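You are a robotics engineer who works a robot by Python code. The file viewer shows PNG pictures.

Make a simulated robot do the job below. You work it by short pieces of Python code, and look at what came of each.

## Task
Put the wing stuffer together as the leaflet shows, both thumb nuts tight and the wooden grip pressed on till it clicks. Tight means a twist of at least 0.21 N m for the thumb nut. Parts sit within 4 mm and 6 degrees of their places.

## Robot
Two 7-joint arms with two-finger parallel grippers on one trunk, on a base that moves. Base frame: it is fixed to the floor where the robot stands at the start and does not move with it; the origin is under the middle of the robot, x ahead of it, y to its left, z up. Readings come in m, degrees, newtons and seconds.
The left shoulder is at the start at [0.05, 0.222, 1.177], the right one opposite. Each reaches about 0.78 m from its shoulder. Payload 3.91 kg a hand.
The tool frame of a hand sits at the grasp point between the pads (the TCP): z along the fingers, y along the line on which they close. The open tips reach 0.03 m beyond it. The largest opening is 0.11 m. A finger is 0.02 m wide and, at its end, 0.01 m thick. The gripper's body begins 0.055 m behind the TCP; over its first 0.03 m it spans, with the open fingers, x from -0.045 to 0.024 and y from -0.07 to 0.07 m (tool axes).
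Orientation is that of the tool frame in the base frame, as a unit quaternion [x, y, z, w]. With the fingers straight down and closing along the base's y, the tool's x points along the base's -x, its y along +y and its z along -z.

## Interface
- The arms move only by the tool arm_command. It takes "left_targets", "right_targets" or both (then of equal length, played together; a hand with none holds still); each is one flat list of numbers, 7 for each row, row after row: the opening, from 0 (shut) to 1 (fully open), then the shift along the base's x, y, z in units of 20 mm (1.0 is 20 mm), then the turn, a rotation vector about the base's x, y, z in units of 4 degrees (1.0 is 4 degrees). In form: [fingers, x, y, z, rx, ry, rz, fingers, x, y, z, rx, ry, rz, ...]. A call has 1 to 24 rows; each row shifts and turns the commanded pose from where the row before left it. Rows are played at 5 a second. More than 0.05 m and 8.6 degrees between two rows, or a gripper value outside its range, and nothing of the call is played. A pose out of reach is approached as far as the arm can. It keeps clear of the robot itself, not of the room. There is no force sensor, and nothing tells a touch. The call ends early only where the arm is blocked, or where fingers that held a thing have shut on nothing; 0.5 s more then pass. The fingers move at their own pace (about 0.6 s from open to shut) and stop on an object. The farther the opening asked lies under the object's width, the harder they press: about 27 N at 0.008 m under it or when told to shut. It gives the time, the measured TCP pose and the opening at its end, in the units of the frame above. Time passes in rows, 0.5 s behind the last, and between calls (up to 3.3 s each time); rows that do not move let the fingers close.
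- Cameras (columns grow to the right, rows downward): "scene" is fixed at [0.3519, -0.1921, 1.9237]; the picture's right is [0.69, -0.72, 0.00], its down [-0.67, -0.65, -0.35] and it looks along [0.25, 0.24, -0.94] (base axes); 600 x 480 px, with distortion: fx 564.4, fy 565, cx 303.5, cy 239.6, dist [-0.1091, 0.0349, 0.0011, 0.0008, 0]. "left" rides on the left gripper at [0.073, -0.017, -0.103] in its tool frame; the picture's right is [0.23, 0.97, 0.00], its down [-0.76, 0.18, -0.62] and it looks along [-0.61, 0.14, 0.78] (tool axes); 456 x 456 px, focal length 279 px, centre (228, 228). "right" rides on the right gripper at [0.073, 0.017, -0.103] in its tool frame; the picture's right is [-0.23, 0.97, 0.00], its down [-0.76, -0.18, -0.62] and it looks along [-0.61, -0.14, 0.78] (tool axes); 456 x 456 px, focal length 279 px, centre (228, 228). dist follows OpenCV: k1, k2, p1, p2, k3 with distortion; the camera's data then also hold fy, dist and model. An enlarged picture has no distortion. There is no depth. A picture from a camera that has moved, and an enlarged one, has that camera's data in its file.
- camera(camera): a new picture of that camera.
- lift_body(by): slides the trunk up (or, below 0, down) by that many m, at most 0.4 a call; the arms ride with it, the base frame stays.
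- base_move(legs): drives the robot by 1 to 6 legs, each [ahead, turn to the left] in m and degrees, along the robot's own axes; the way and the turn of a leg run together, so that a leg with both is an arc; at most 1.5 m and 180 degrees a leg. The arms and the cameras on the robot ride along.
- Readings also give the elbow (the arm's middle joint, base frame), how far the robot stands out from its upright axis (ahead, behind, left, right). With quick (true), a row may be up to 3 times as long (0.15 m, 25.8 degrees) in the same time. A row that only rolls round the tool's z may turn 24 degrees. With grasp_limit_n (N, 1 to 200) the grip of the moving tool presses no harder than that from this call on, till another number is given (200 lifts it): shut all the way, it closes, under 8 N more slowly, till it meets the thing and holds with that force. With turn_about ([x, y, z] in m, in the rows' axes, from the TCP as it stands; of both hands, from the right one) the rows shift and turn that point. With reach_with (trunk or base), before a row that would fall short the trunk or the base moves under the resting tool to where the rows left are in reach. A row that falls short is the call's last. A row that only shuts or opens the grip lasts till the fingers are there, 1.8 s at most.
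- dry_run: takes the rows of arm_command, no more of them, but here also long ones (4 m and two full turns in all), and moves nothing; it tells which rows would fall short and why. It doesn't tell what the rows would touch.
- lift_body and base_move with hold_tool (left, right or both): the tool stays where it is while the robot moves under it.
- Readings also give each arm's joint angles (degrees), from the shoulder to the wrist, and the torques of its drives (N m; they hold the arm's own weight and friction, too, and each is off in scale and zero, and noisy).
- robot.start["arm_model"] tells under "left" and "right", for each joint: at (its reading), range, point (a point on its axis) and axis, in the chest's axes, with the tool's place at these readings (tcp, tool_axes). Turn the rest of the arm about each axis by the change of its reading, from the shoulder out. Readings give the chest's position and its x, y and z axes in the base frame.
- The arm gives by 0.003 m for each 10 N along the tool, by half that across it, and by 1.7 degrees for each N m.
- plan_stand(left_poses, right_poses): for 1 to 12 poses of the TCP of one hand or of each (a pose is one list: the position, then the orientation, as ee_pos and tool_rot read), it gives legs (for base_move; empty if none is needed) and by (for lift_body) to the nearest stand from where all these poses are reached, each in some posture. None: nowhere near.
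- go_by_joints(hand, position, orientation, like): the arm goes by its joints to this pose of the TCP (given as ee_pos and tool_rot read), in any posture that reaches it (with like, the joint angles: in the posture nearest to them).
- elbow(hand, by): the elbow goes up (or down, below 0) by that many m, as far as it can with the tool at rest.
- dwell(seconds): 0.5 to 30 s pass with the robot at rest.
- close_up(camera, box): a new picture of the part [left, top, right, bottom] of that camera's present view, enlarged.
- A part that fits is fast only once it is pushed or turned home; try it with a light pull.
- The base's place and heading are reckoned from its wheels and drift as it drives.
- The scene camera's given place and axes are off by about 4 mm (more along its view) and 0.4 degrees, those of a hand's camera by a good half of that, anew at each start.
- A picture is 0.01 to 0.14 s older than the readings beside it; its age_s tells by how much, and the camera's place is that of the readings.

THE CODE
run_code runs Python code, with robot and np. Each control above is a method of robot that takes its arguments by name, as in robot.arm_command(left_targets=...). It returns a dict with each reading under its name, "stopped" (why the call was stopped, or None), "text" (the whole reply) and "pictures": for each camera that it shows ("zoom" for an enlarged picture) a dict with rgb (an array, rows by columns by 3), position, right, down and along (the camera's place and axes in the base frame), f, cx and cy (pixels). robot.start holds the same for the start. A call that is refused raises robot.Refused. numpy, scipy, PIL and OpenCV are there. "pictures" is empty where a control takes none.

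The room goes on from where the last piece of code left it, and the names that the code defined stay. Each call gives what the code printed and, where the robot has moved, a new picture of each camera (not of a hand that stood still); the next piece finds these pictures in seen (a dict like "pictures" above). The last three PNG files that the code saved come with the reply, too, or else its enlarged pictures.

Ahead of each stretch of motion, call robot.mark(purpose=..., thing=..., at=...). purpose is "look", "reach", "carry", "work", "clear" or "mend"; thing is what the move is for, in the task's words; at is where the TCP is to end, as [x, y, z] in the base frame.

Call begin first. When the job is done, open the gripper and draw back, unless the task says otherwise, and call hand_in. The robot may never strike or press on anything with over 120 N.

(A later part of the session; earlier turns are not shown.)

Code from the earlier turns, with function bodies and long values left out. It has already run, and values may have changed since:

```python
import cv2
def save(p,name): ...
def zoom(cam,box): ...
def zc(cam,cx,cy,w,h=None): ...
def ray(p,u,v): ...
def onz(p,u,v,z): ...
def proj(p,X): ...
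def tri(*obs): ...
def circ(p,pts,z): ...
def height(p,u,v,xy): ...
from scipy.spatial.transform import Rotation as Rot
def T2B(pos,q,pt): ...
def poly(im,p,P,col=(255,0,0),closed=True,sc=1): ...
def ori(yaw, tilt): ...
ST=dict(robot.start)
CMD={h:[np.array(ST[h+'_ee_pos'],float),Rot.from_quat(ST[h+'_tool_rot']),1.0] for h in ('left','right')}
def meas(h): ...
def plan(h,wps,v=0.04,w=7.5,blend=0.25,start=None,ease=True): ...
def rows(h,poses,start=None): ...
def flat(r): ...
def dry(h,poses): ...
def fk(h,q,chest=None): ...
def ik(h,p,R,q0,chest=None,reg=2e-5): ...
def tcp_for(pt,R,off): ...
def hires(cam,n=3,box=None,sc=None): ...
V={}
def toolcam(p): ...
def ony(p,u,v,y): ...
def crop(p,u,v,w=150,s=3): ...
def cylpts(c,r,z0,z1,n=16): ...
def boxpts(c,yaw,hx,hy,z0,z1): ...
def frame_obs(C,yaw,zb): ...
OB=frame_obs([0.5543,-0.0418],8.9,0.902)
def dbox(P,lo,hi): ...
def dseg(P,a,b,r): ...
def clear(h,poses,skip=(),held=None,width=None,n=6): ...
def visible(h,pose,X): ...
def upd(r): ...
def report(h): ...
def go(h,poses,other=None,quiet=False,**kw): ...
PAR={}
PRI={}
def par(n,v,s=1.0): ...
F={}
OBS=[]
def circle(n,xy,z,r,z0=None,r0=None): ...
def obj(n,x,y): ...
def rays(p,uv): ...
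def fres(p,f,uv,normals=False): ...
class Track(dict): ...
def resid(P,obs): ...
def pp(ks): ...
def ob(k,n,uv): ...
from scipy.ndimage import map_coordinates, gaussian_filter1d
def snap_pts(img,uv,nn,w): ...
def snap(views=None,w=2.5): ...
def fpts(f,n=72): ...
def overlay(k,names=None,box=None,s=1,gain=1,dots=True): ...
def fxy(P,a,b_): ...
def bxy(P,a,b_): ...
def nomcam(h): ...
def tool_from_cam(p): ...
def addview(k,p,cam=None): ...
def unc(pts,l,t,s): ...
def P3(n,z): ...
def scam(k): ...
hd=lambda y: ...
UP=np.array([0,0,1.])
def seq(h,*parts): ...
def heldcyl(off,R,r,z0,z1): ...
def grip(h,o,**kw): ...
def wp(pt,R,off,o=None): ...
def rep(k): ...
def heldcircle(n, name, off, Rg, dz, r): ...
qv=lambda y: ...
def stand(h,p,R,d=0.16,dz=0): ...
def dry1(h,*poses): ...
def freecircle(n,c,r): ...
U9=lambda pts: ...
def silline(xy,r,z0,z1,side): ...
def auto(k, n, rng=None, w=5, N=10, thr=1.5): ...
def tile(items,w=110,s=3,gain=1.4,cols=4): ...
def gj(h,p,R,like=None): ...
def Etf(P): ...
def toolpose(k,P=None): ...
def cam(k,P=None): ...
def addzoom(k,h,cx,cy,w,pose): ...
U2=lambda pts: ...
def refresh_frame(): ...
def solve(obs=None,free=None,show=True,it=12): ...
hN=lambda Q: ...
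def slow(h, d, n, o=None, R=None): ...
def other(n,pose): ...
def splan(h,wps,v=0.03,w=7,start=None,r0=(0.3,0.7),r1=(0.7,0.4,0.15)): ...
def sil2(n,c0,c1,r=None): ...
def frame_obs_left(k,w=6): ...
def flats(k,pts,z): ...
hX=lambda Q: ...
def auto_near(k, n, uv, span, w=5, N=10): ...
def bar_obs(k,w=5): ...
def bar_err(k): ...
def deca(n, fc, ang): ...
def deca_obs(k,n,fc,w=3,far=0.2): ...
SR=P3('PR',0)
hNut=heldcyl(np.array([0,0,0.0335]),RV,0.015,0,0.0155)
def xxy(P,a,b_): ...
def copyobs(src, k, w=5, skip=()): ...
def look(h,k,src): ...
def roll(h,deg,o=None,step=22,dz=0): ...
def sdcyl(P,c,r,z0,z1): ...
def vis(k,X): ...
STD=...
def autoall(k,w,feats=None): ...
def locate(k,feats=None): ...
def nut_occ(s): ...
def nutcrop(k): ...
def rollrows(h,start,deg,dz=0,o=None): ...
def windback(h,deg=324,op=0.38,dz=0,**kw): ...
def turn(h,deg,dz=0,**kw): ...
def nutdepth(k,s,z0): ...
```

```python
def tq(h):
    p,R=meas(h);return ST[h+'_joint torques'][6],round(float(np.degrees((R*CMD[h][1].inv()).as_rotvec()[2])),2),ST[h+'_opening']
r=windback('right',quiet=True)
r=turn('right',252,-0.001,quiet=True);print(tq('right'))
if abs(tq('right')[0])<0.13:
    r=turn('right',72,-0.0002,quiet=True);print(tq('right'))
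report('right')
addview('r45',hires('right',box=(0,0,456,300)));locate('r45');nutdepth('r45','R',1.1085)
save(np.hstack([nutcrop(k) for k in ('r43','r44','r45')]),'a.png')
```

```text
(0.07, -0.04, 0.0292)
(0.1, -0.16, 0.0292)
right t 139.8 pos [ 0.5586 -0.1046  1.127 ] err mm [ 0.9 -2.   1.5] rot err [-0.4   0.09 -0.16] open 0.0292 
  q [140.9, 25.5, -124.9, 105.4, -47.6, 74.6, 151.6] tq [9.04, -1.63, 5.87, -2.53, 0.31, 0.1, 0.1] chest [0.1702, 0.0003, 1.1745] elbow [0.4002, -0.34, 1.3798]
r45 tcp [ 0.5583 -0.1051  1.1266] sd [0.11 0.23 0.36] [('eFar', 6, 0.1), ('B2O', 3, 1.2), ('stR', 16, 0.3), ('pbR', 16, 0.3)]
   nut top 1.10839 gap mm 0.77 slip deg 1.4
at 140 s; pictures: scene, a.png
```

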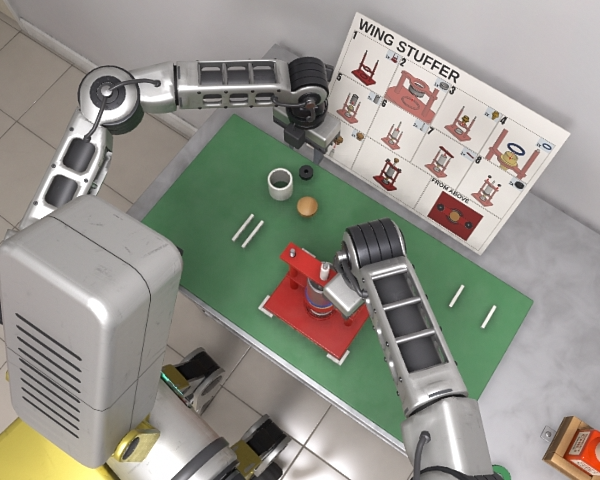

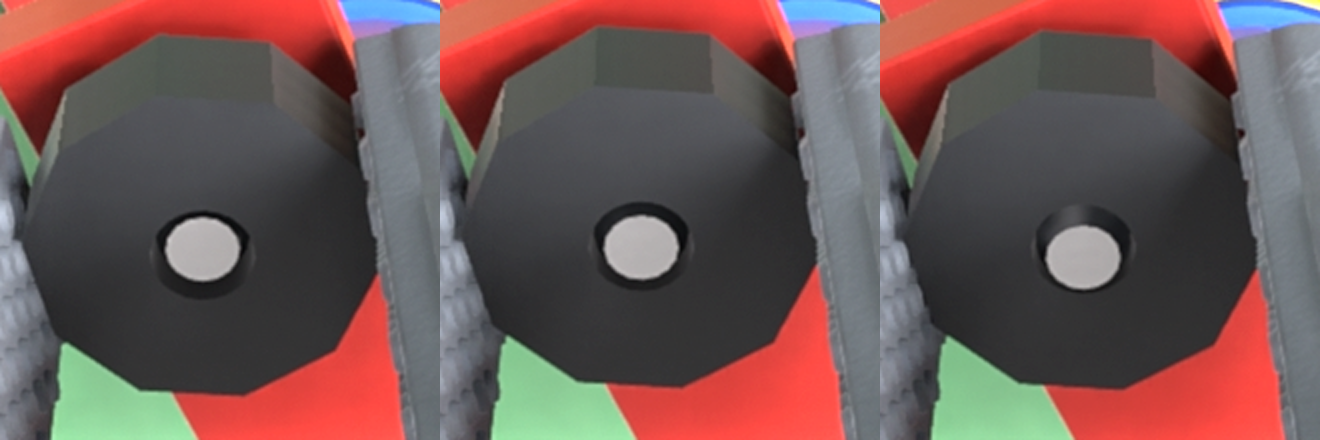

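```python
r=windback('right',288,quiet=True);print(tq('right'))
tot=0
for d in [60]+[28]*8:
    r=turn('right',d,0,quiet=True);tot+=d;t_=tq('right');print(tot,t_)
    if t_[0]>0.16 or t_[1]>0.4 or r['stopped']: break
report('right')
addview('r46',hires('right',box=(0,0,456,300)));locate('r46');nutdepth('r46','R',1.108)
save(np.hstack([nutcrop(k) for k in ('r44','r45','r46')]),'a.png')
```

```text
(0.0, 0.23, 0.0292)
60 (-0.02, 0.05, 0.0292)
88 (0.01, -0.24, 0.0292)
116 (-0.03, -0.11, 0.0292)
144 (0.12, 0.31, 0.0292)
172 (0.08, 0.26, 0.0283)
200 (0.43, 0.34, 0.0283)
right t 150.7 pos [ 0.5587 -0.1051  1.1255] err mm [ 1.  -2.5  0. ] rot err [ 0.22 -0.35  0.34] open 0.0283 
  q [128.4, 31.4, -109.3, 105.6, -58.4, 84.1, 70.6] tq [9.38, -1.76, 6.59, -1.69, 0.14, -0.1, 0.43] chest [0.1694, -0.0002, 1.1751] elbow [0.4293, -0.3629, 1.3323]
r46 tcp [ 0.5588 -0.1048  1.1252] sd [0.11 0.1  0.13] [('xN', 3, 2.0), ('xL', 8, 0.4), ('eL', 8, 0.1), ('B2O', 8, 0.6), ('B2B', 16, 0.2), ('stL', 16, 0.2), ('stR', 16, 0.6), ('pbR', 15, 0.3)]
   nut top 1.10793 gap mm 0.3 slip deg -9.0
at 151 s; pictures: scene, right, a.png
```

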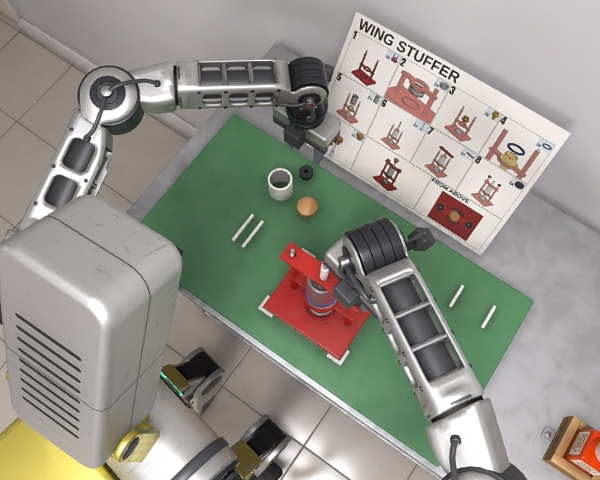

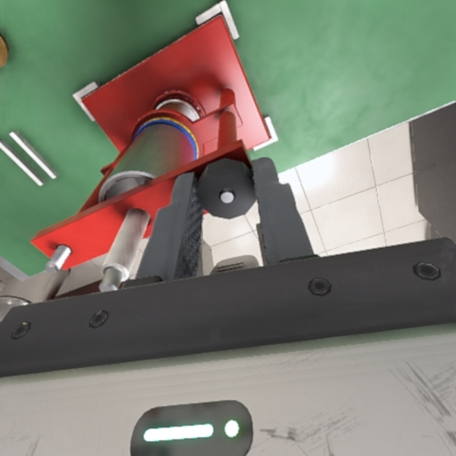

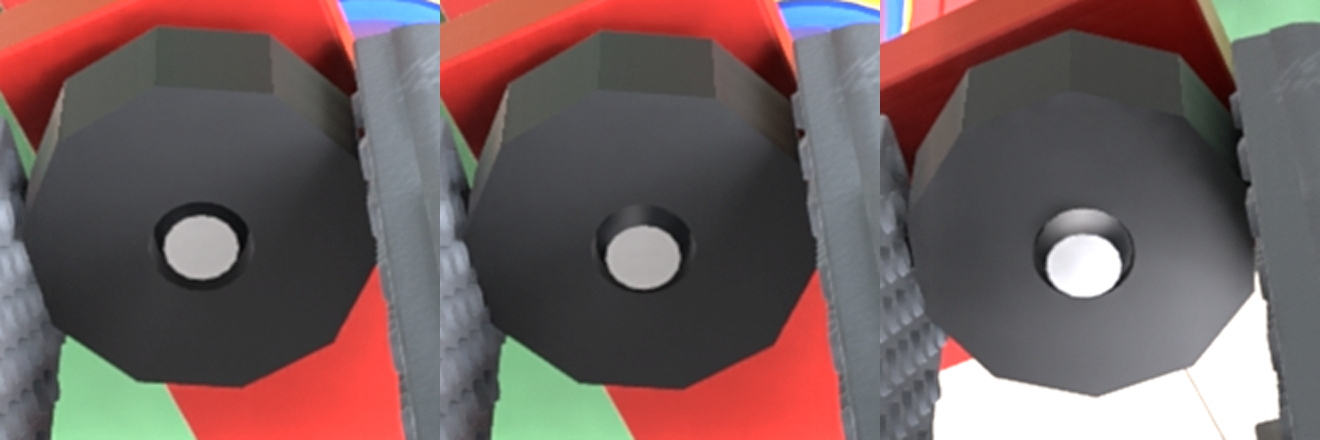

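```python
r=turn('right',8,0);print(tq('right'))
addview('r47',hires('right',box=(0,0,456,300)));locate('r47')
def nutangle(k,s):
    n='nh'+k;circle(n,'P'+s,'z'+n,'rnuth',1.1079);PAR['z'+n]=1.1079;par('a'+n,0);deca('d'+n,n,'a'+n);p=cam(k);g=cv2.GaussianBlur(p['rgb'].astype(np.float32),(0,0),1.0)
    c=F[n](PAR,k)[1];d=p['position']-c;d[2]=0;d/=np.linalg.norm(d);sc_=[]
    G=np.sqrt((cv2.Sobel(g,cv2.CV_32F,1,0)**2+cv2.Sobel(g,cv2.CV_32F,0,1)**2).sum(2))
    th=np.arctan2(-d[1],-d[0])+np.radians(np.arange(-54,54,1.0))
    for a in np.arange(0,36,0.25):
        rr=PAR['rnut']*np.cos(np.radians(18))/np.cos(((th-np.radians(a))%np.radians(36))-np.radians(18));best=0
        for dz in np.arange(-0.0008,0.0009,0.0002):
            uv=proj(p,c+np.c_[rr*np.cos(th),rr*np.sin(th),0*th+dz]);best=max(best,map_coordinates(G,[uv[:,1],uv[:,0]],order=1).mean())
        sc_.append(best)
    x=toolpose(k)[1][:,0];return np.argmax(sc_)*0.25,round(np.degrees(np.arctan2(x[1],x[0]))%36,1)
for k in ('r44','r45','r46','r47'): print(k,nutangle(k,'R'))
save(np.hstack([nutcrop(k) for k in ('r45','r46','r47')]),'a.png')
```

```text
right t 151.2 pos [ 0.5586 -0.1051  1.1255] err mm [ 0.9 -2.5  0. ] rot err [ 0.19 -0.37  0.65] open 0.0291 
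  q [129.2, 31.2, -110.3, 105.7, -57.9, 83.5, 78.2] tq [10.32, -1.2, 6.72, -1.96, 0.14, 0.06, 0.35] chest [0.1696, -0.0001, 1.175] elbow [0.4263, -0.364, 1.3362]
(0.35, 0.65, 0.0291)
r47 tcp [ 0.5587 -0.1047  1.1251] sd [0.11 0.11 0.16] [('xL', 7, 0.1), ('eFar', 16, 0.3), ('eL', 8, 0.3), ('B2O', 7, 0.3), ('B2B', 15, 0.1), ('stR', 16, 0.2), ('pbR', 15, 0.4)]
r44 (np.float64(28.75), np.float64(15.7))
r45 (np.float64(16.25), np.float64(15.5))
r46 (np.float64(23.75), np.float64(32.2))
r47 (np.float64(23.25), np.float64(24.3))
at 151 s; pictures: scene, right, a.png
```

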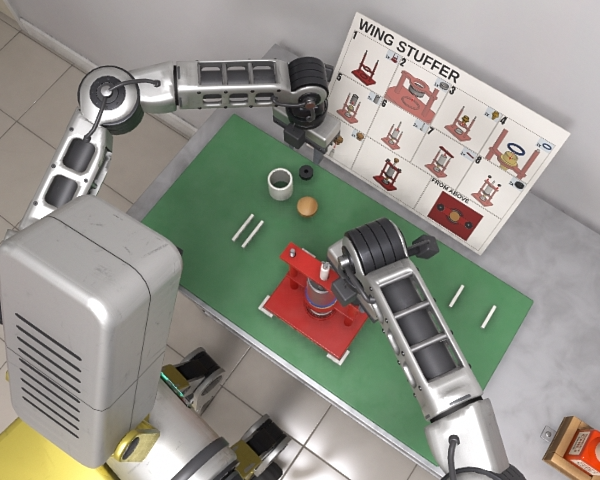

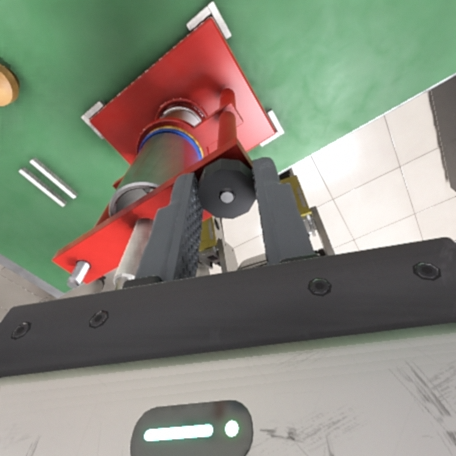

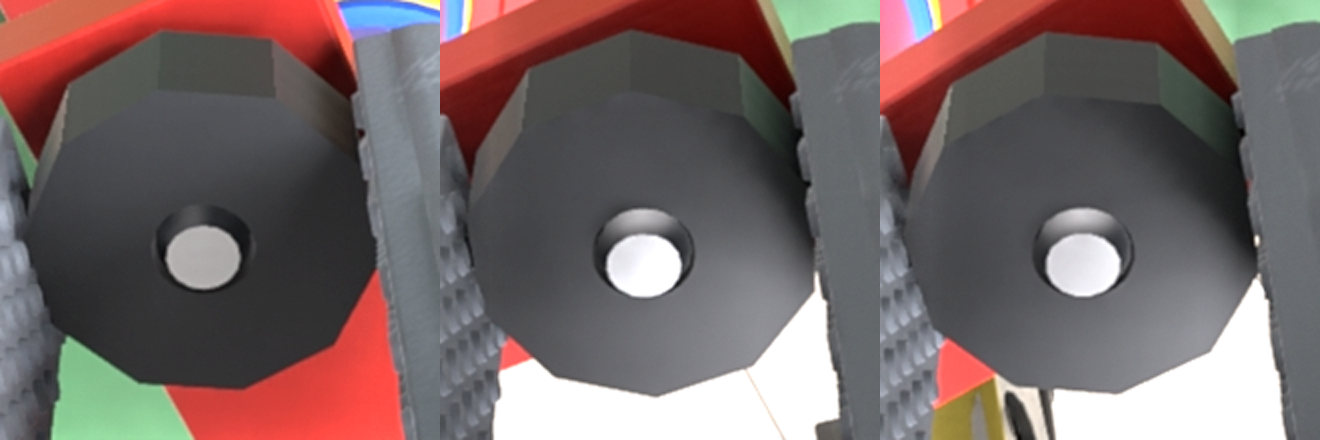

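```python
OBS[:]=[o for o in OBS if 'nhr' not in o[1]]
OB['nutR']=cylpts(SR,0.015,1.092,1.108)
p0,R0,_=CMD['right'];st=(p0,R0,0.38)
Rpk=ori(70,100);pk=np.array([0.485,-0.22,1.125])
rp_=splan('right',[(p0+0.04*UP,),([0.545,-0.16,1.18],ori(20,25)),(pk,Rpk)],v=0.025,w=7.5,start=st)
print(len(rp_),clear('right',rp_),dry('right',rp_))
addview('l21',hires('left',box=(0,0,456,300)));auto('l21','nutLh',None,6,14);solve(show=False);deca_obs('l21','dL','nutLh',3,0.3);auto_near('l21','grpT',(600,640),50,4);solve(show=False);rep('l21');pp(['nutLx','nutLy','aL'])
save(overlay('l21',['nutLh','grpT']+[f'dL{i}' for i in range(10)],(450,250,950,750),1.5),'a.png')
```

```text
22 [((0.0044, 0), ('nutR', 'finger')), ((0.011, 0), ('bar', 'finger')), ((0.0125, 0), ('plunger', 'finger')), ((0.0153, 0), ('postR', 'finger')), ((0.02, 0), ('barrel', 'finger')), ((0.041, 0), ('plunger', 'body'))] every row is in reach
l21 true-cmd [-0.4 -0.3  1.3] true-read [-0.6 -0.5 -1.2] true-cam [-0.1 -0.6  0.6]
nutLx=726.0(0.2)  nutLy=161.8(0.2)  aL=122.1(22.0)
at 151 s; pictures: scene, a.png
```

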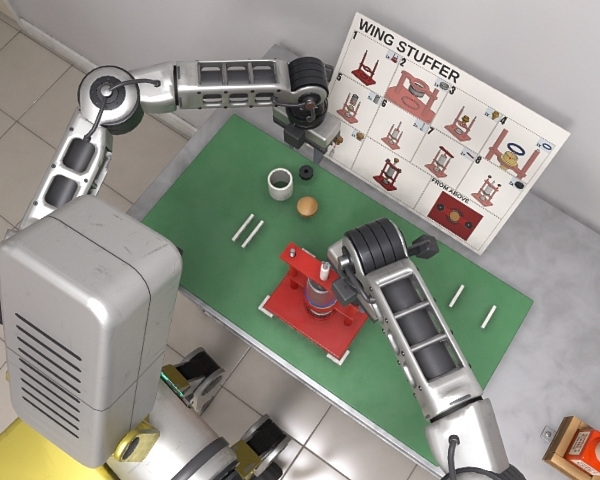

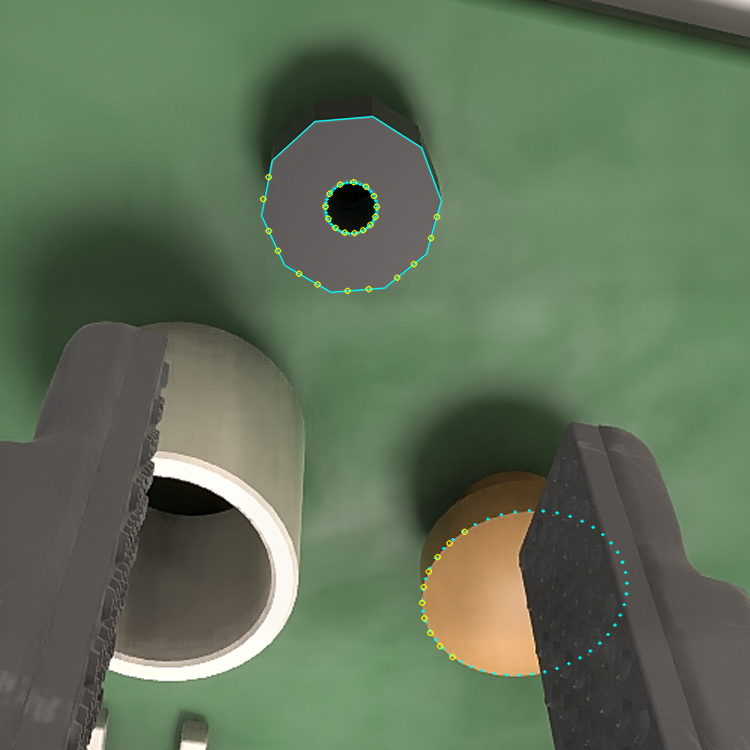

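```python
robot.mark(purpose='clear',thing='right thumb nut',at=list(map(float,pk)))
r=grip('right',0.38,quiet=True);print(ST['right_opening']);assert ST['right_opening']>0.038
gNL=P3('nutL',0.9272)
lp=splan('left',[(gNL+[0.0003,0.0003,0],)],v=0.014,r0=(0.4,),r1=(0.7,0.45,0.25,0.1))
lp=[tuple(CMD['left'])]*(len(rp_)-len(lp))+lp
print(clear('left',lp,n=3))
robot.mark(purpose='reach',thing='left thumb nut',at=list(map(float,gNL)))
r=go('left',lp,other=rp_)
addview('l22',hires('left',box=(130,90,330,290),sc=4));auto('l22','nutLh',None,10,14);solve(show=False);deca_obs('l22','dL','nutLh',4,2);auto('l22','nutLh',None,3,14);solve(show=False);rep('l22')
a,R=toolpose('l22');print('nut in tool',R.T@(F['nutLh'](PAR)[1]-a))
save(overlay('l22',['nutLh','tA','tB','tC','tD']+[f'dL{i}' for i in range(10)],gain=1.3),'a.png')
addview('r48',hires('right',box=(60,0,400,260),sc=4));EXTRA=[nut_occ('R')];save(overlay('r48',['stL','stR','pin2','B2B','xN','ptL','ptR']),'b.png')
```

```text
0.042
[((0.0073, 18), ('nutL', 'finger')), ((0.0213, 17), ('cup', 'finger')), ((0.0318, 21), ('grip', 'finger'))]
left t 156.6 pos [0.726  0.1602 0.9281] err mm [-0.3 -1.9  0.9] rot err [-0.12  0.11 -0.05] open 0.0454 
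  q [97.3, 23.3, -115.8, 66.3, -73.9, 72.1, 46.7] tq [12.23, -0.01, 5.51, -1.0, -0.07, -0.08, 0.06] chest [0.1697, -0.0002, 1.175] elbow [0.5023, 0.3197, 1.202]
right t 156.6 pos [ 0.4868 -0.2226  1.1263] err mm [ 1.8 -2.6  1.3] rot err [-0.01  0.2  -0.03] open 0.042 
  q [139.4, 116.1, -146.0, 130.8, -12.5, 46.3, -91.6] tq [1.24, -6.74, 7.15, 2.77, 0.66, 0.25, 0.1] chest [0.1697, -0.0002, 1.175] elbow [0.1498, -0.4952, 1.0709]
l22 true-cmd [ 0.1 -0.8  0.5] true-read [ 0.4  1.1 -0.4] true-cam [-1.2 -0.1  0. ]
nut in tool [-0.0002 -0.0005  0.0179]
at 157 s; pictures: scene, right, left, a.png, b.png
```

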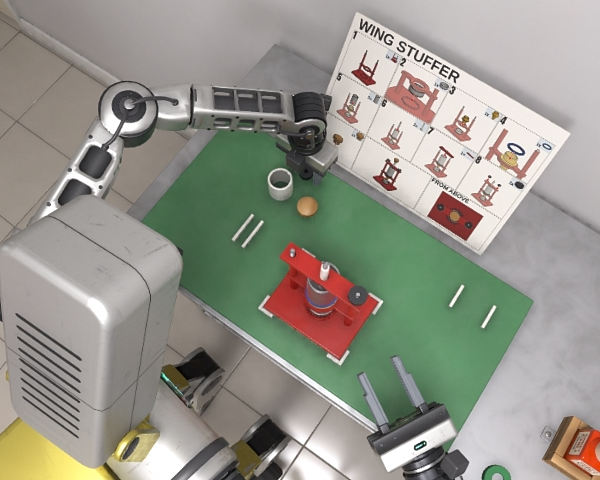

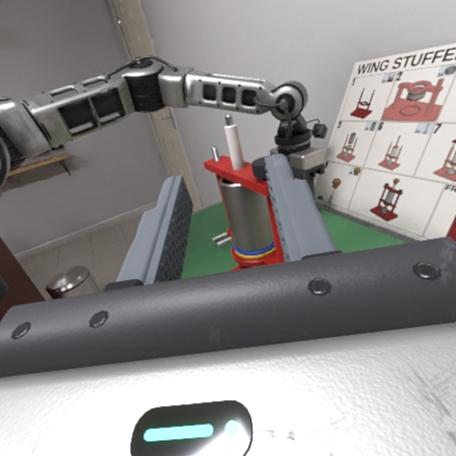

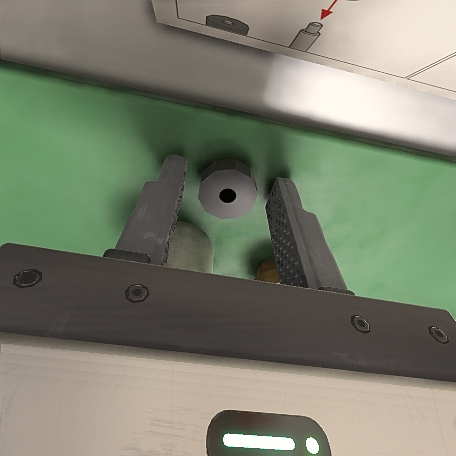

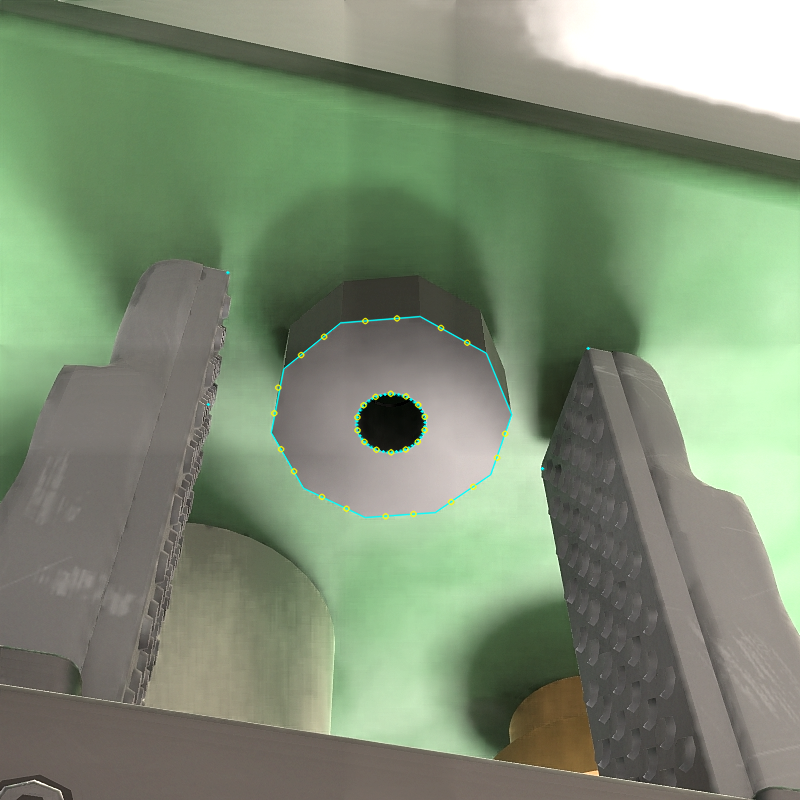

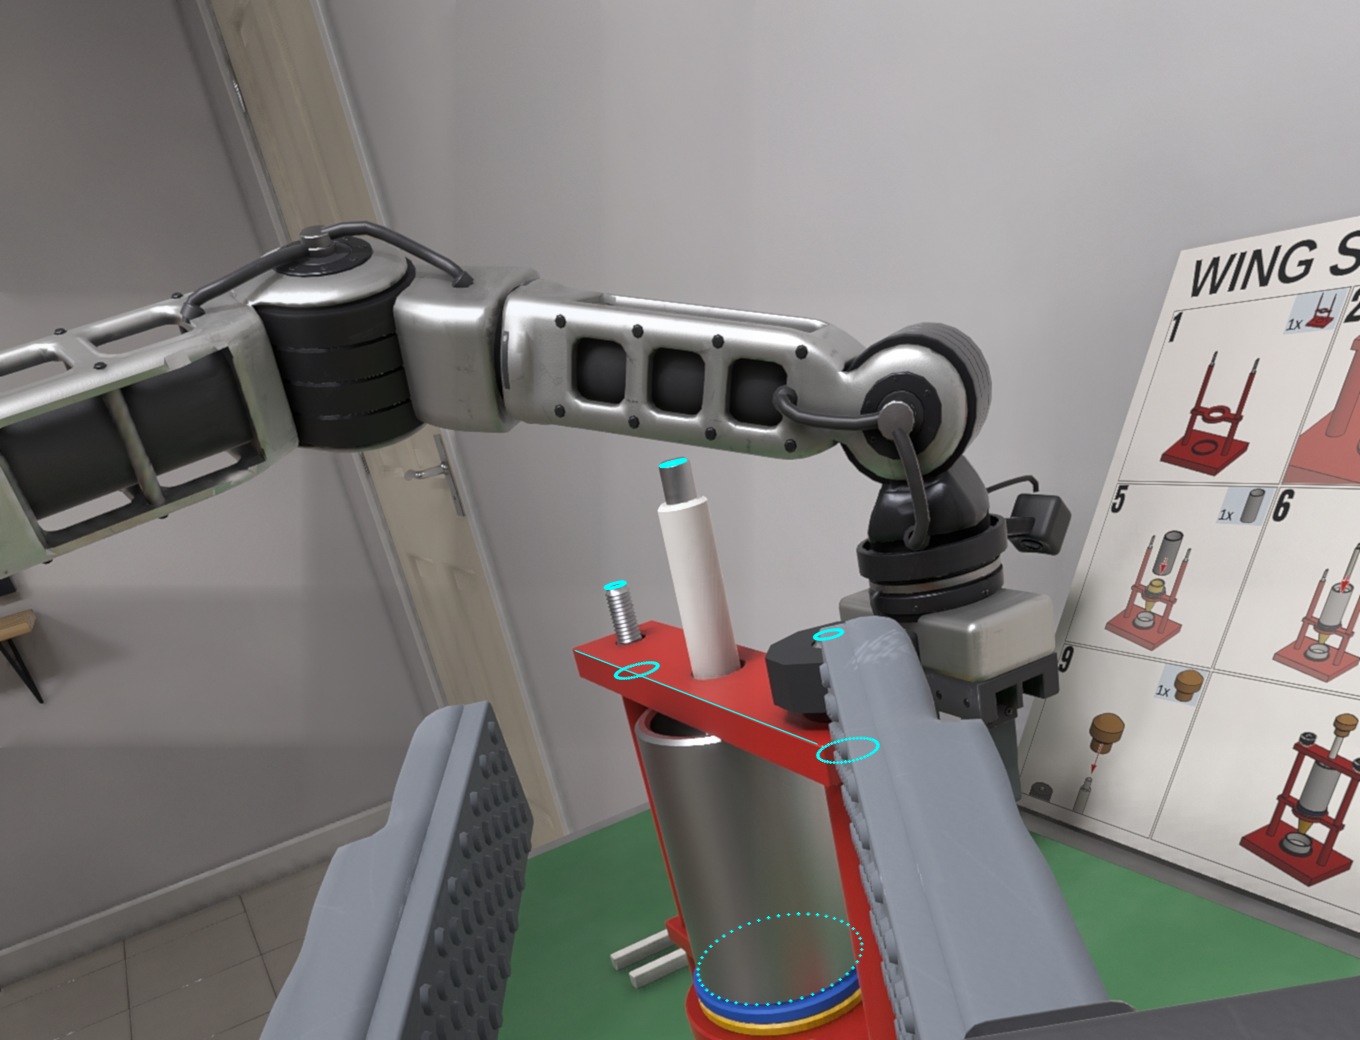

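```python
r=grip('left',0.0);assert 0.025<ST['left_opening']<0.030
SL=P3('PL',0);p0=CMD['left'][0]
q,e=ik('left',SL+1.14*UP,ori(70,0),np.array([107,15,-82,103,-72,102,150.]));print(q,e)
HL=70+(158-q[6]);print(HL)
bias=np.array([0.0005,0.0002,0])
car=splan('left',[(p0+0.085*UP,),(SL+[0.055,0.04,1.166],ori(HL-8,0)),(SL+bias+1.168*UP,ori(HL,0)),(SL+bias+1.148*UP,)],v=0.028,r1=(0.7,0.4,0.2,0.08))
cl=clear('left',car,held=hNut,width=0.0285,skip=['nutL']);print(len(car),cl);d1=dry('left',car);print(d1)
assert d1.startswith('every') and cl[0][0][0]>0.003
robot.mark(purpose='carry',thing='left thumb nut',at=list(map(float,SL+1.131*UP)))
r=go('left',car)
heldcircle('hm','hm_',[0,0,0.0179],ori(0,0),0.0,'rnuth');PRI['hm_2']=(-0.0179,0.0004)
addview('l23',hires('left',box=(0,0,456,300)))
EXTRA=[nut_occ('R'),lambda P:sdcyl(P,SL,0.016,1.113,1.131)]
STD.pop('nutLh');locate('l23');auto('l23','hm',None,3,12);solve(show=False);rep('l23');e=F['hm'](PAR,'l23')[1]-F['stL'](PAR)[1];print(e)
save(overlay('l23',['stL','stR','eFar','eL','eR','xF','xN','xL','xR','B2O','pin2','hm','sbL']),'a.png')
locate('r48',{'stL':(0,340),'pin2':(0,340),'B2B':(-60,60),'xF':None});addzoom('r49','right',215,135,76,'r48');save(overlay('r49',['stL',other('hm','l23'),'pin2'],s=2),'b.png')
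```

```text
left t 157.4 pos [0.7259 0.1601 0.928 ] err mm [-0.4 -2.   0.8] rot err [-0.12  0.11 -0.16] open 0.0289 
  q [97.2, 23.3, -115.8, 66.3, -73.9, 72.1, 46.7] tq [12.68, -0.24, 5.44, -1.13, -0.05, -0.04, 0.03] chest [0.1696, -0.0001, 1.175] elbow [0.5023, 0.3197, 1.202]
[107.8676  17.3501 -80.7888  98.5935 -70.5873 101.3166 154.5685] 6.115507471477189e-07
73.43145568406138
19 [((0.0035, 18), ('postL', 'held')), ((0.012, 18), ('postL', 'finger')), ((0.0214, 0), ('cup', 'finger')), ((0.0219, 2), ('cup', 'held')), ((0.0225, 18), ('bar', 'held')), ((0.026, 18), ('bar', 'finger'))]
every row is in reach
left t 161.5 pos [0.5369 0.0144 1.148 ] err mm [-3.5  0.2  0. ] rot err [-0.11  0.34 -0.1 ] open 0.0289 
  q [133.1, 15.7, -108.8, 98.3, -49.2, 81.1, 145.9] tq [8.55, 1.5, 4.87, -2.77, -0.09, -0.02, 0.03] chest [0.1697, -0.0001, 1.1753] elbow [0.4388, 0.2814, 1.3696]
l23 tcp [0.5386 0.0138 1.1475] sd [0.18 0.3  0.43] [('xN', 4, 0.4), ('eFar', 15, 0.3), ('B2B', 3, 0.3), ('pbL', 16, 0.2)]
l23 true-cmd [-1.9 -0.4 -0.5] true-read [ 1.6 -0.6 -0.5] true-cam [-0.   0.9 -0.3]
[-0.0015 -0.0006  0.0198]
r48 tcp [ 0.4864 -0.2225  1.1269] sd [0.31 0.33 0.25] [('pin2', 9, 0.3), ('B2B', 8, 0.3)]
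at 162 s; pictures: scene, left, a.png, b.png
```

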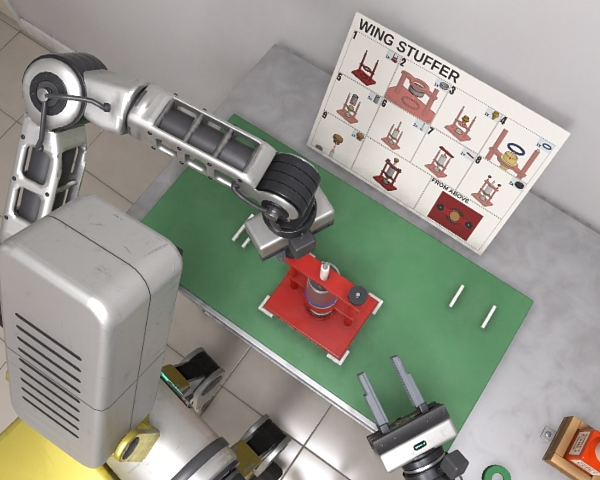

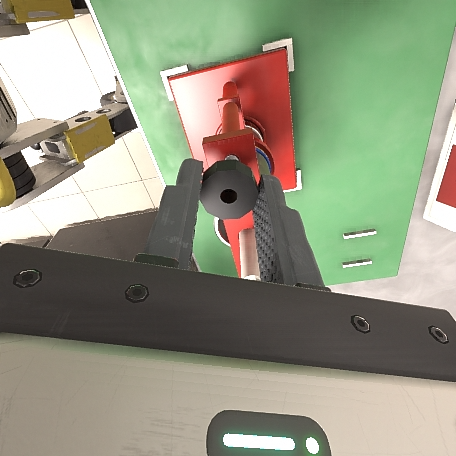

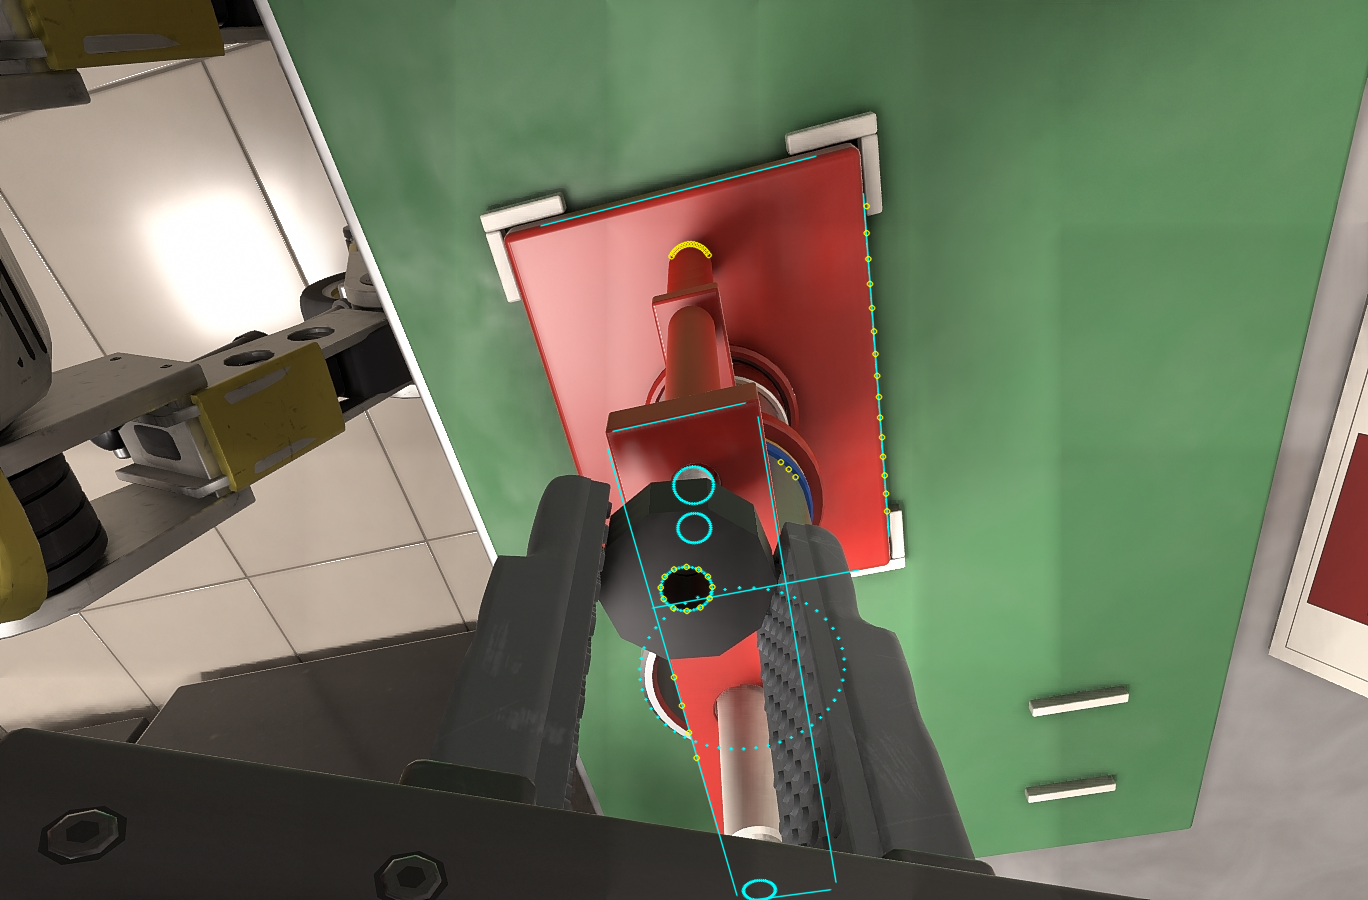

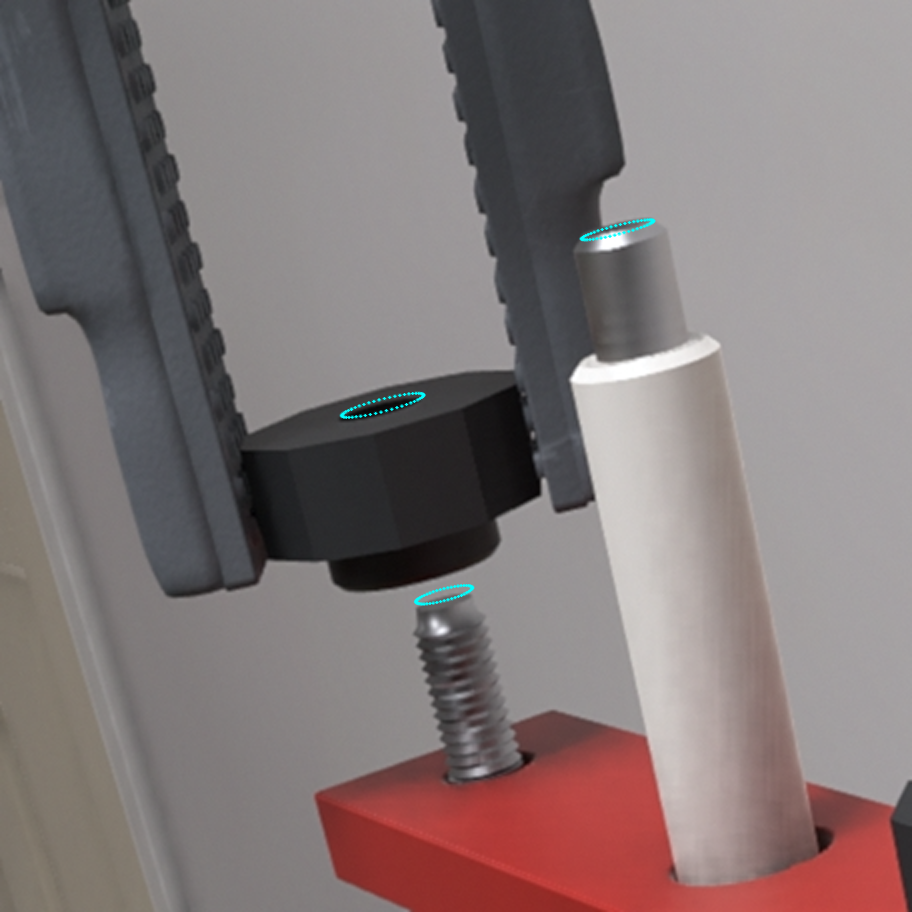

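```python
p1=CMD['left'][0]+[0.0006,0.0003,0];RL_=CMD['left'][1]
r=go('left',[(p1-d*UP,RL_,0.0) for d in (0.0005,0.0015,0.003,0.005,0.0075,0.010)])
dz=ST['left_ee_pos'][2]-CMD['left'][0][2];assert dz<0.0035,dz
p1=CMD['left'][0]
r=go('left',[(p1-d*UP,RL_,0.0) for d in (0.003,0.006,0.008,0.009)])
addview('l24',hires('left',box=(0,0,456,300)));EXTRA=[nut_occ('R'),nut_occ('L')];locate('l24');nutdepth('l24','L',1.113)
addzoom('r50','right',215,145,76,'r48');save(np.hstack([overlay('r50',['stL'],s=1,gain=1.3)[:440],nutcrop('l24')]),'a.png')
```

```text
left t 163.0 pos [0.5402 0.0133 1.1381] err mm [-0.8 -1.2  0.1] rot err [-0.14  0.18 -0.1 ] open 0.0289 
  q [132.3, 15.8, -109.5, 99.0, -50.2, 79.9, 146.1] tq [8.31, 1.28, 4.93, -2.39, -0.07, -0.05, 0.08] chest [0.1696, -0.0001, 1.1753] elbow [0.438, 0.2855, 1.3668]
left t 164.1 pos [0.5397 0.0139 1.1314] err mm [-1.3 -0.6  2.4] rot err [-0.11  0.34 -0.1 ] open 0.0289 
  q [131.7, 15.6, -109.9, 99.6, -50.8, 78.9, 146.4] tq [8.25, 0.53, 4.75, -2.8, -0.24, -0.32, 0.05] chest [0.1692, 0.0001, 1.1754] elbow [0.4403, 0.2816, 1.3651]
l24 tcp [0.5401 0.0146 1.1311] sd [0.09 0.22 0.33] [('xN', 3, 0.7), ('eFar', 14, 0.3), ('B2O', 4, 1.3), ('B2B', 3, 0.5), ('stL', 16, 0.8), ('pbL', 15, 0.3)]
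   nut top 1.11286 gap mm 5.33 slip deg -0.3
at 164 s; pictures: scene, left, a.png
```

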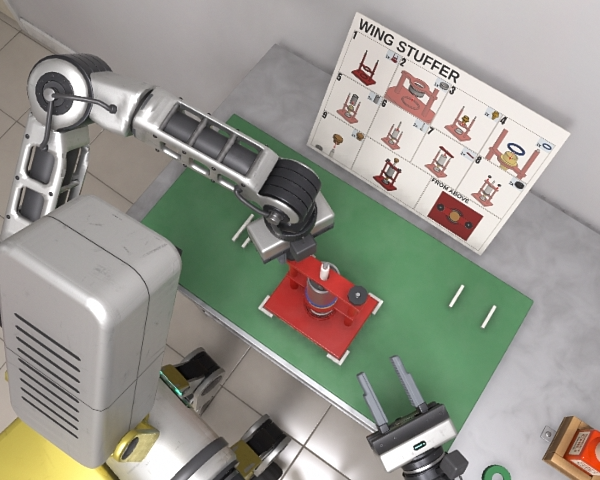

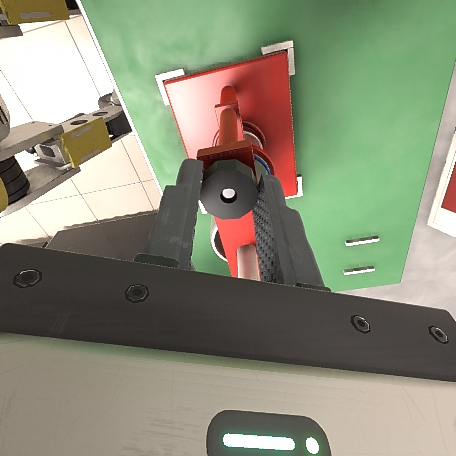

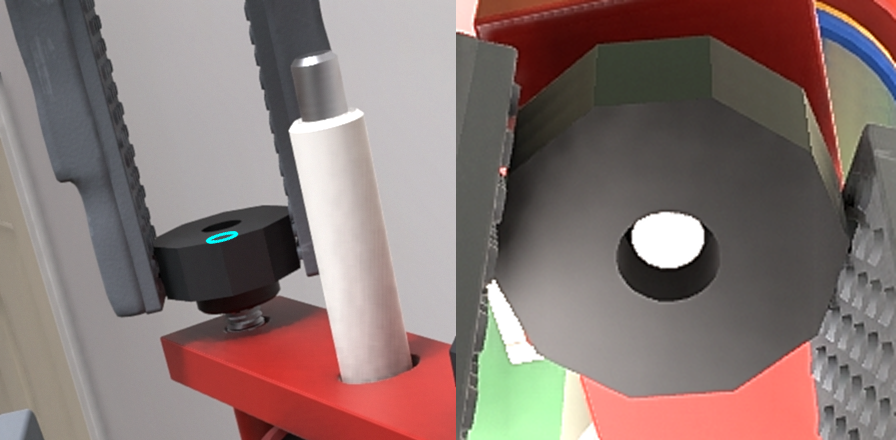

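```python
robot.mark(purpose='work',thing='left thumb nut',at=list(map(float,SL+1.126*UP)))
r=turn('left',324,0)
addview('l25',hires('left',box=(0,0,456,300)));locate('l25');z1=nutdepth('l25','L',1.1118)
addzoom('r51','right',215,145,76,'r48');save(np.hstack([overlay('r50',[],gain=1.3)[:440],overlay('r51',[],gain=1.3)[:440],nutcrop('l25')]),'a.png')
```

```text
left t 167.5 pos [0.5403 0.014  1.1299] err mm [-0.7 -0.5  0.9] rot err [-0.25  0.04 -0.05] open 0.0289 
  q [103.7, 17.6, -77.9, 100.0, -73.8, 103.2, -164.5] tq [9.42, 0.01, 6.85, -0.99, -0.1, -0.02, 0.03] chest [0.1697, -0.0002, 1.1755] elbow [0.499, 0.2927, 1.2482]
l25 tcp [0.5401 0.014  1.1293] sd [0.15 0.2  0.35] [('xF', 3, 0.1), ('eFar', 6, 0.1), ('B2O', 4, 1.0), ('stL', 16, 0.4), ('pbL', 16, 0.4)]
   nut top 1.11199 gap mm 4.45 slip deg -0.2
at 167 s; pictures: scene, left, a.png
```

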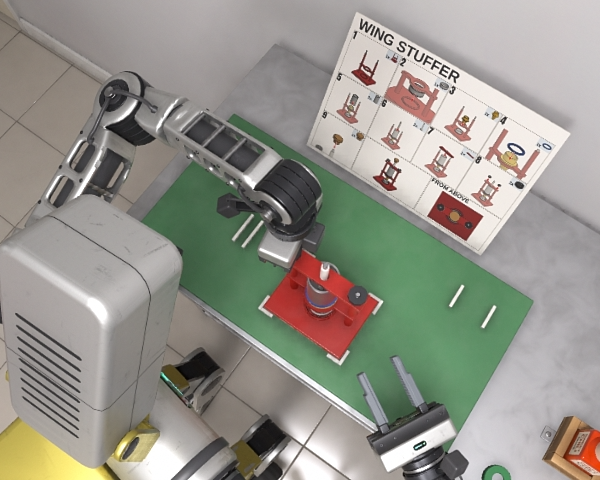

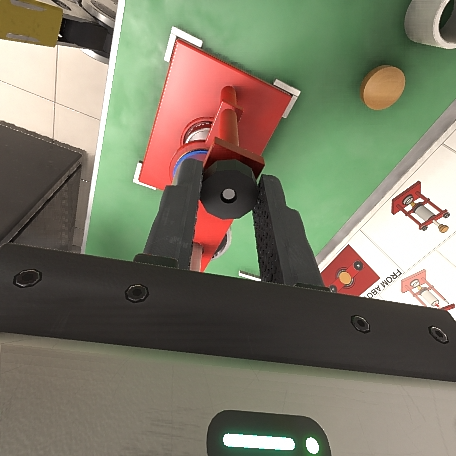

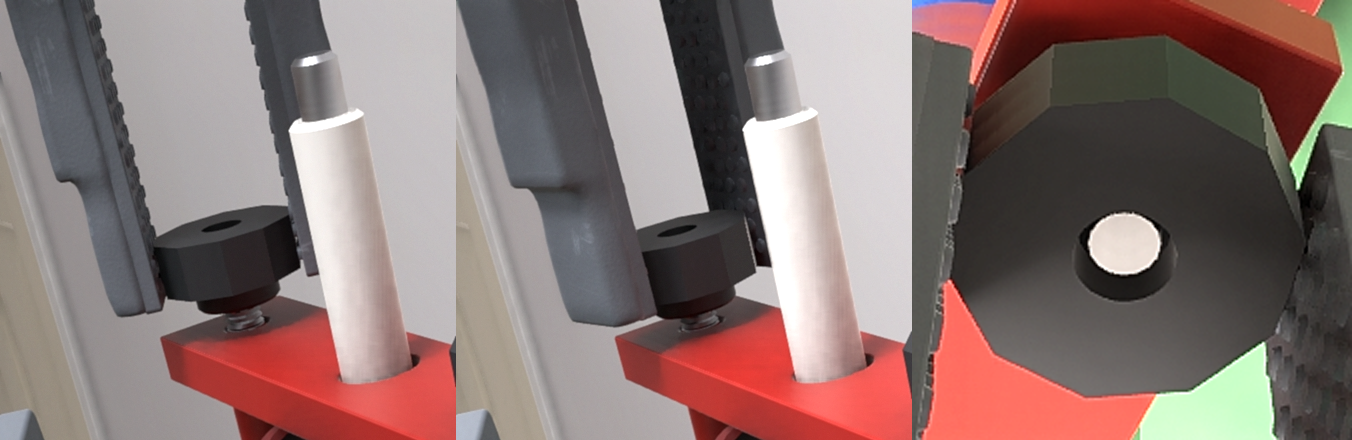

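```python
for i in range(3):
    r=windback('left',dz=0.0002 if i==0 else 0,quiet=True);assert not r['stopped'] and 0.027<ST['left_opening']<0.031
    r=turn('left',324,-0.0011,quiet=True);t_=tq('left');print(t_,ST['left_ee_pos'],ST['left_joint angles'])
    assert not r['stopped']
    if abs(t_[0]-0.04)>0.2: break
addview('l26',hires('left',box=(0,0,456,300)));locate('l26');z1=nutdepth('l26','L',1.1086)
addzoom('r52','right',215,145,76,'r48');save(np.hstack([overlay('r51',[],gain=1.3)[:440],overlay('r52',[],gain=1.3)[:440],nutcrop('l26')]),'a.png')
```

```text
(0.01, -0.21, 0.0289) [0.5399, 0.0125, 1.1283] [103.2, 17.5, -77.5, 100.3, -74.4, 103.4, -164.4]
(-0.07, -0.31, 0.0289) [0.5395, 0.0146, 1.127] [103.0, 17.6, -77.4, 100.3, -74.4, 103.4, -164.4]
(0.03, -0.31, 0.0289) [0.5395, 0.0135, 1.1269] [103.3, 17.4, -77.8, 100.0, -74.2, 103.4, -164.7]
l26 tcp [0.54   0.014  1.1265] sd [0.15 0.2  0.35] [('xF', 3, 0.2), ('eFar', 6, 0.1), ('B2O', 3, 0.8), ('stL', 16, 0.3), ('pbL', 16, 0.3)]
   nut top 1.10845 gap mm 0.92 slip deg -1.1
at 192 s; pictures: scene, left, a.png
```

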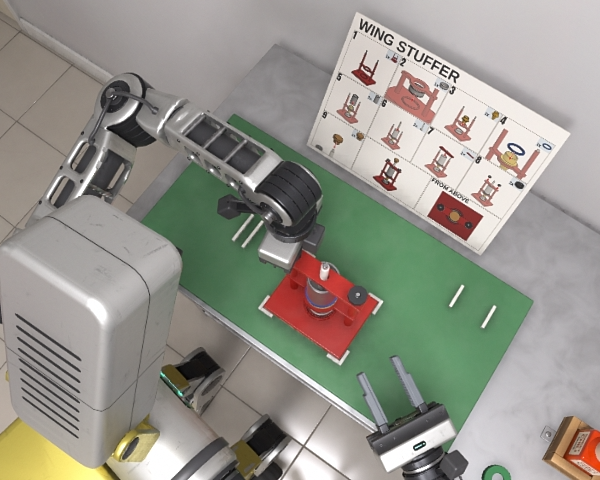

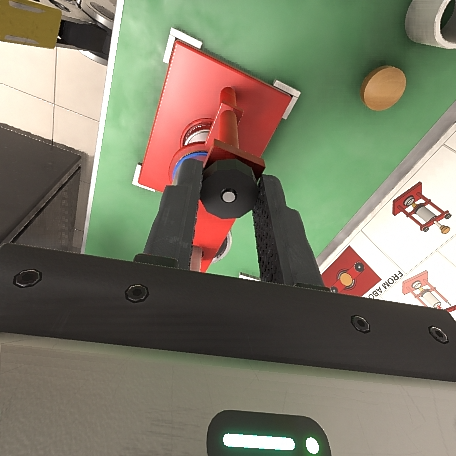

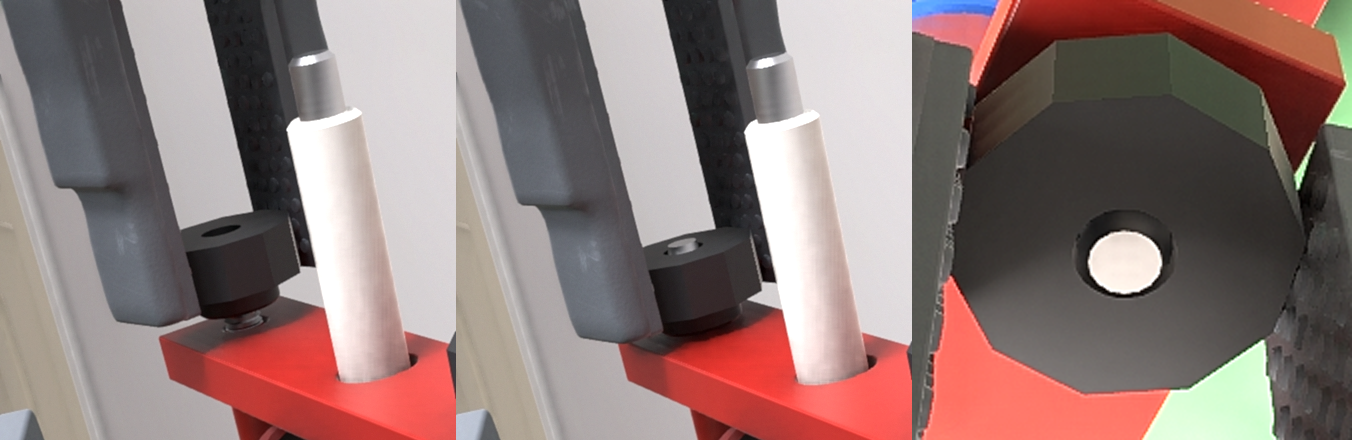

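```python
r=windback('left',288,quiet=True);print(tq('left'))
a=rollrows('left',CMD['left'],-152,-0.0004);a+=rollrows('left',a[-1],-28)
r=go('left',a);print(tq('left'))
addview('l27',hires('left',box=(0,0,456,300)));locate('l27');print(nutangle('l26','L'),nutangle('l27','L'))
addzoom('r53','right',215,145,76,'r48');save(np.hstack([overlay('r53',[],gain=1.3)[:440],nutcrop('l26'),nutcrop('l27')]),'a.png')
```

```text
(0.06, -0.09, 0.0289)
left t 198.6 pos [0.5409 0.0136 1.1261] err mm [-0.1 -0.9  0.6] rot err [-0.07 -0.15  0.49] open 0.0278 
  q [111.9, 18.7, -87.7, 100.3, -68.0, 95.2, -58.7] tq [9.58, 0.6, 6.93, -1.78, -0.15, -0.02, -0.47] chest [0.1687, -0.0, 1.1745] elbow [0.4903, 0.2996, 1.2813]
(-0.47, 0.49, 0.0278)
l27 tcp [0.5405 0.0144 1.1258] sd [0.1  0.05 0.15] [('xF', 5, 1.8), ('eL', 8, 0.2), ('B2O', 6, 0.8), ('B2B', 8, 0.3), ('pin2', 11, 0.9), ('stL', 16, 0.5), ('pbL', 15, 0.4)]
(np.float64(0.5), np.float64(1.2)) (np.float64(18.0), np.float64(2.0))
at 199 s; pictures: scene, left, a.png
```

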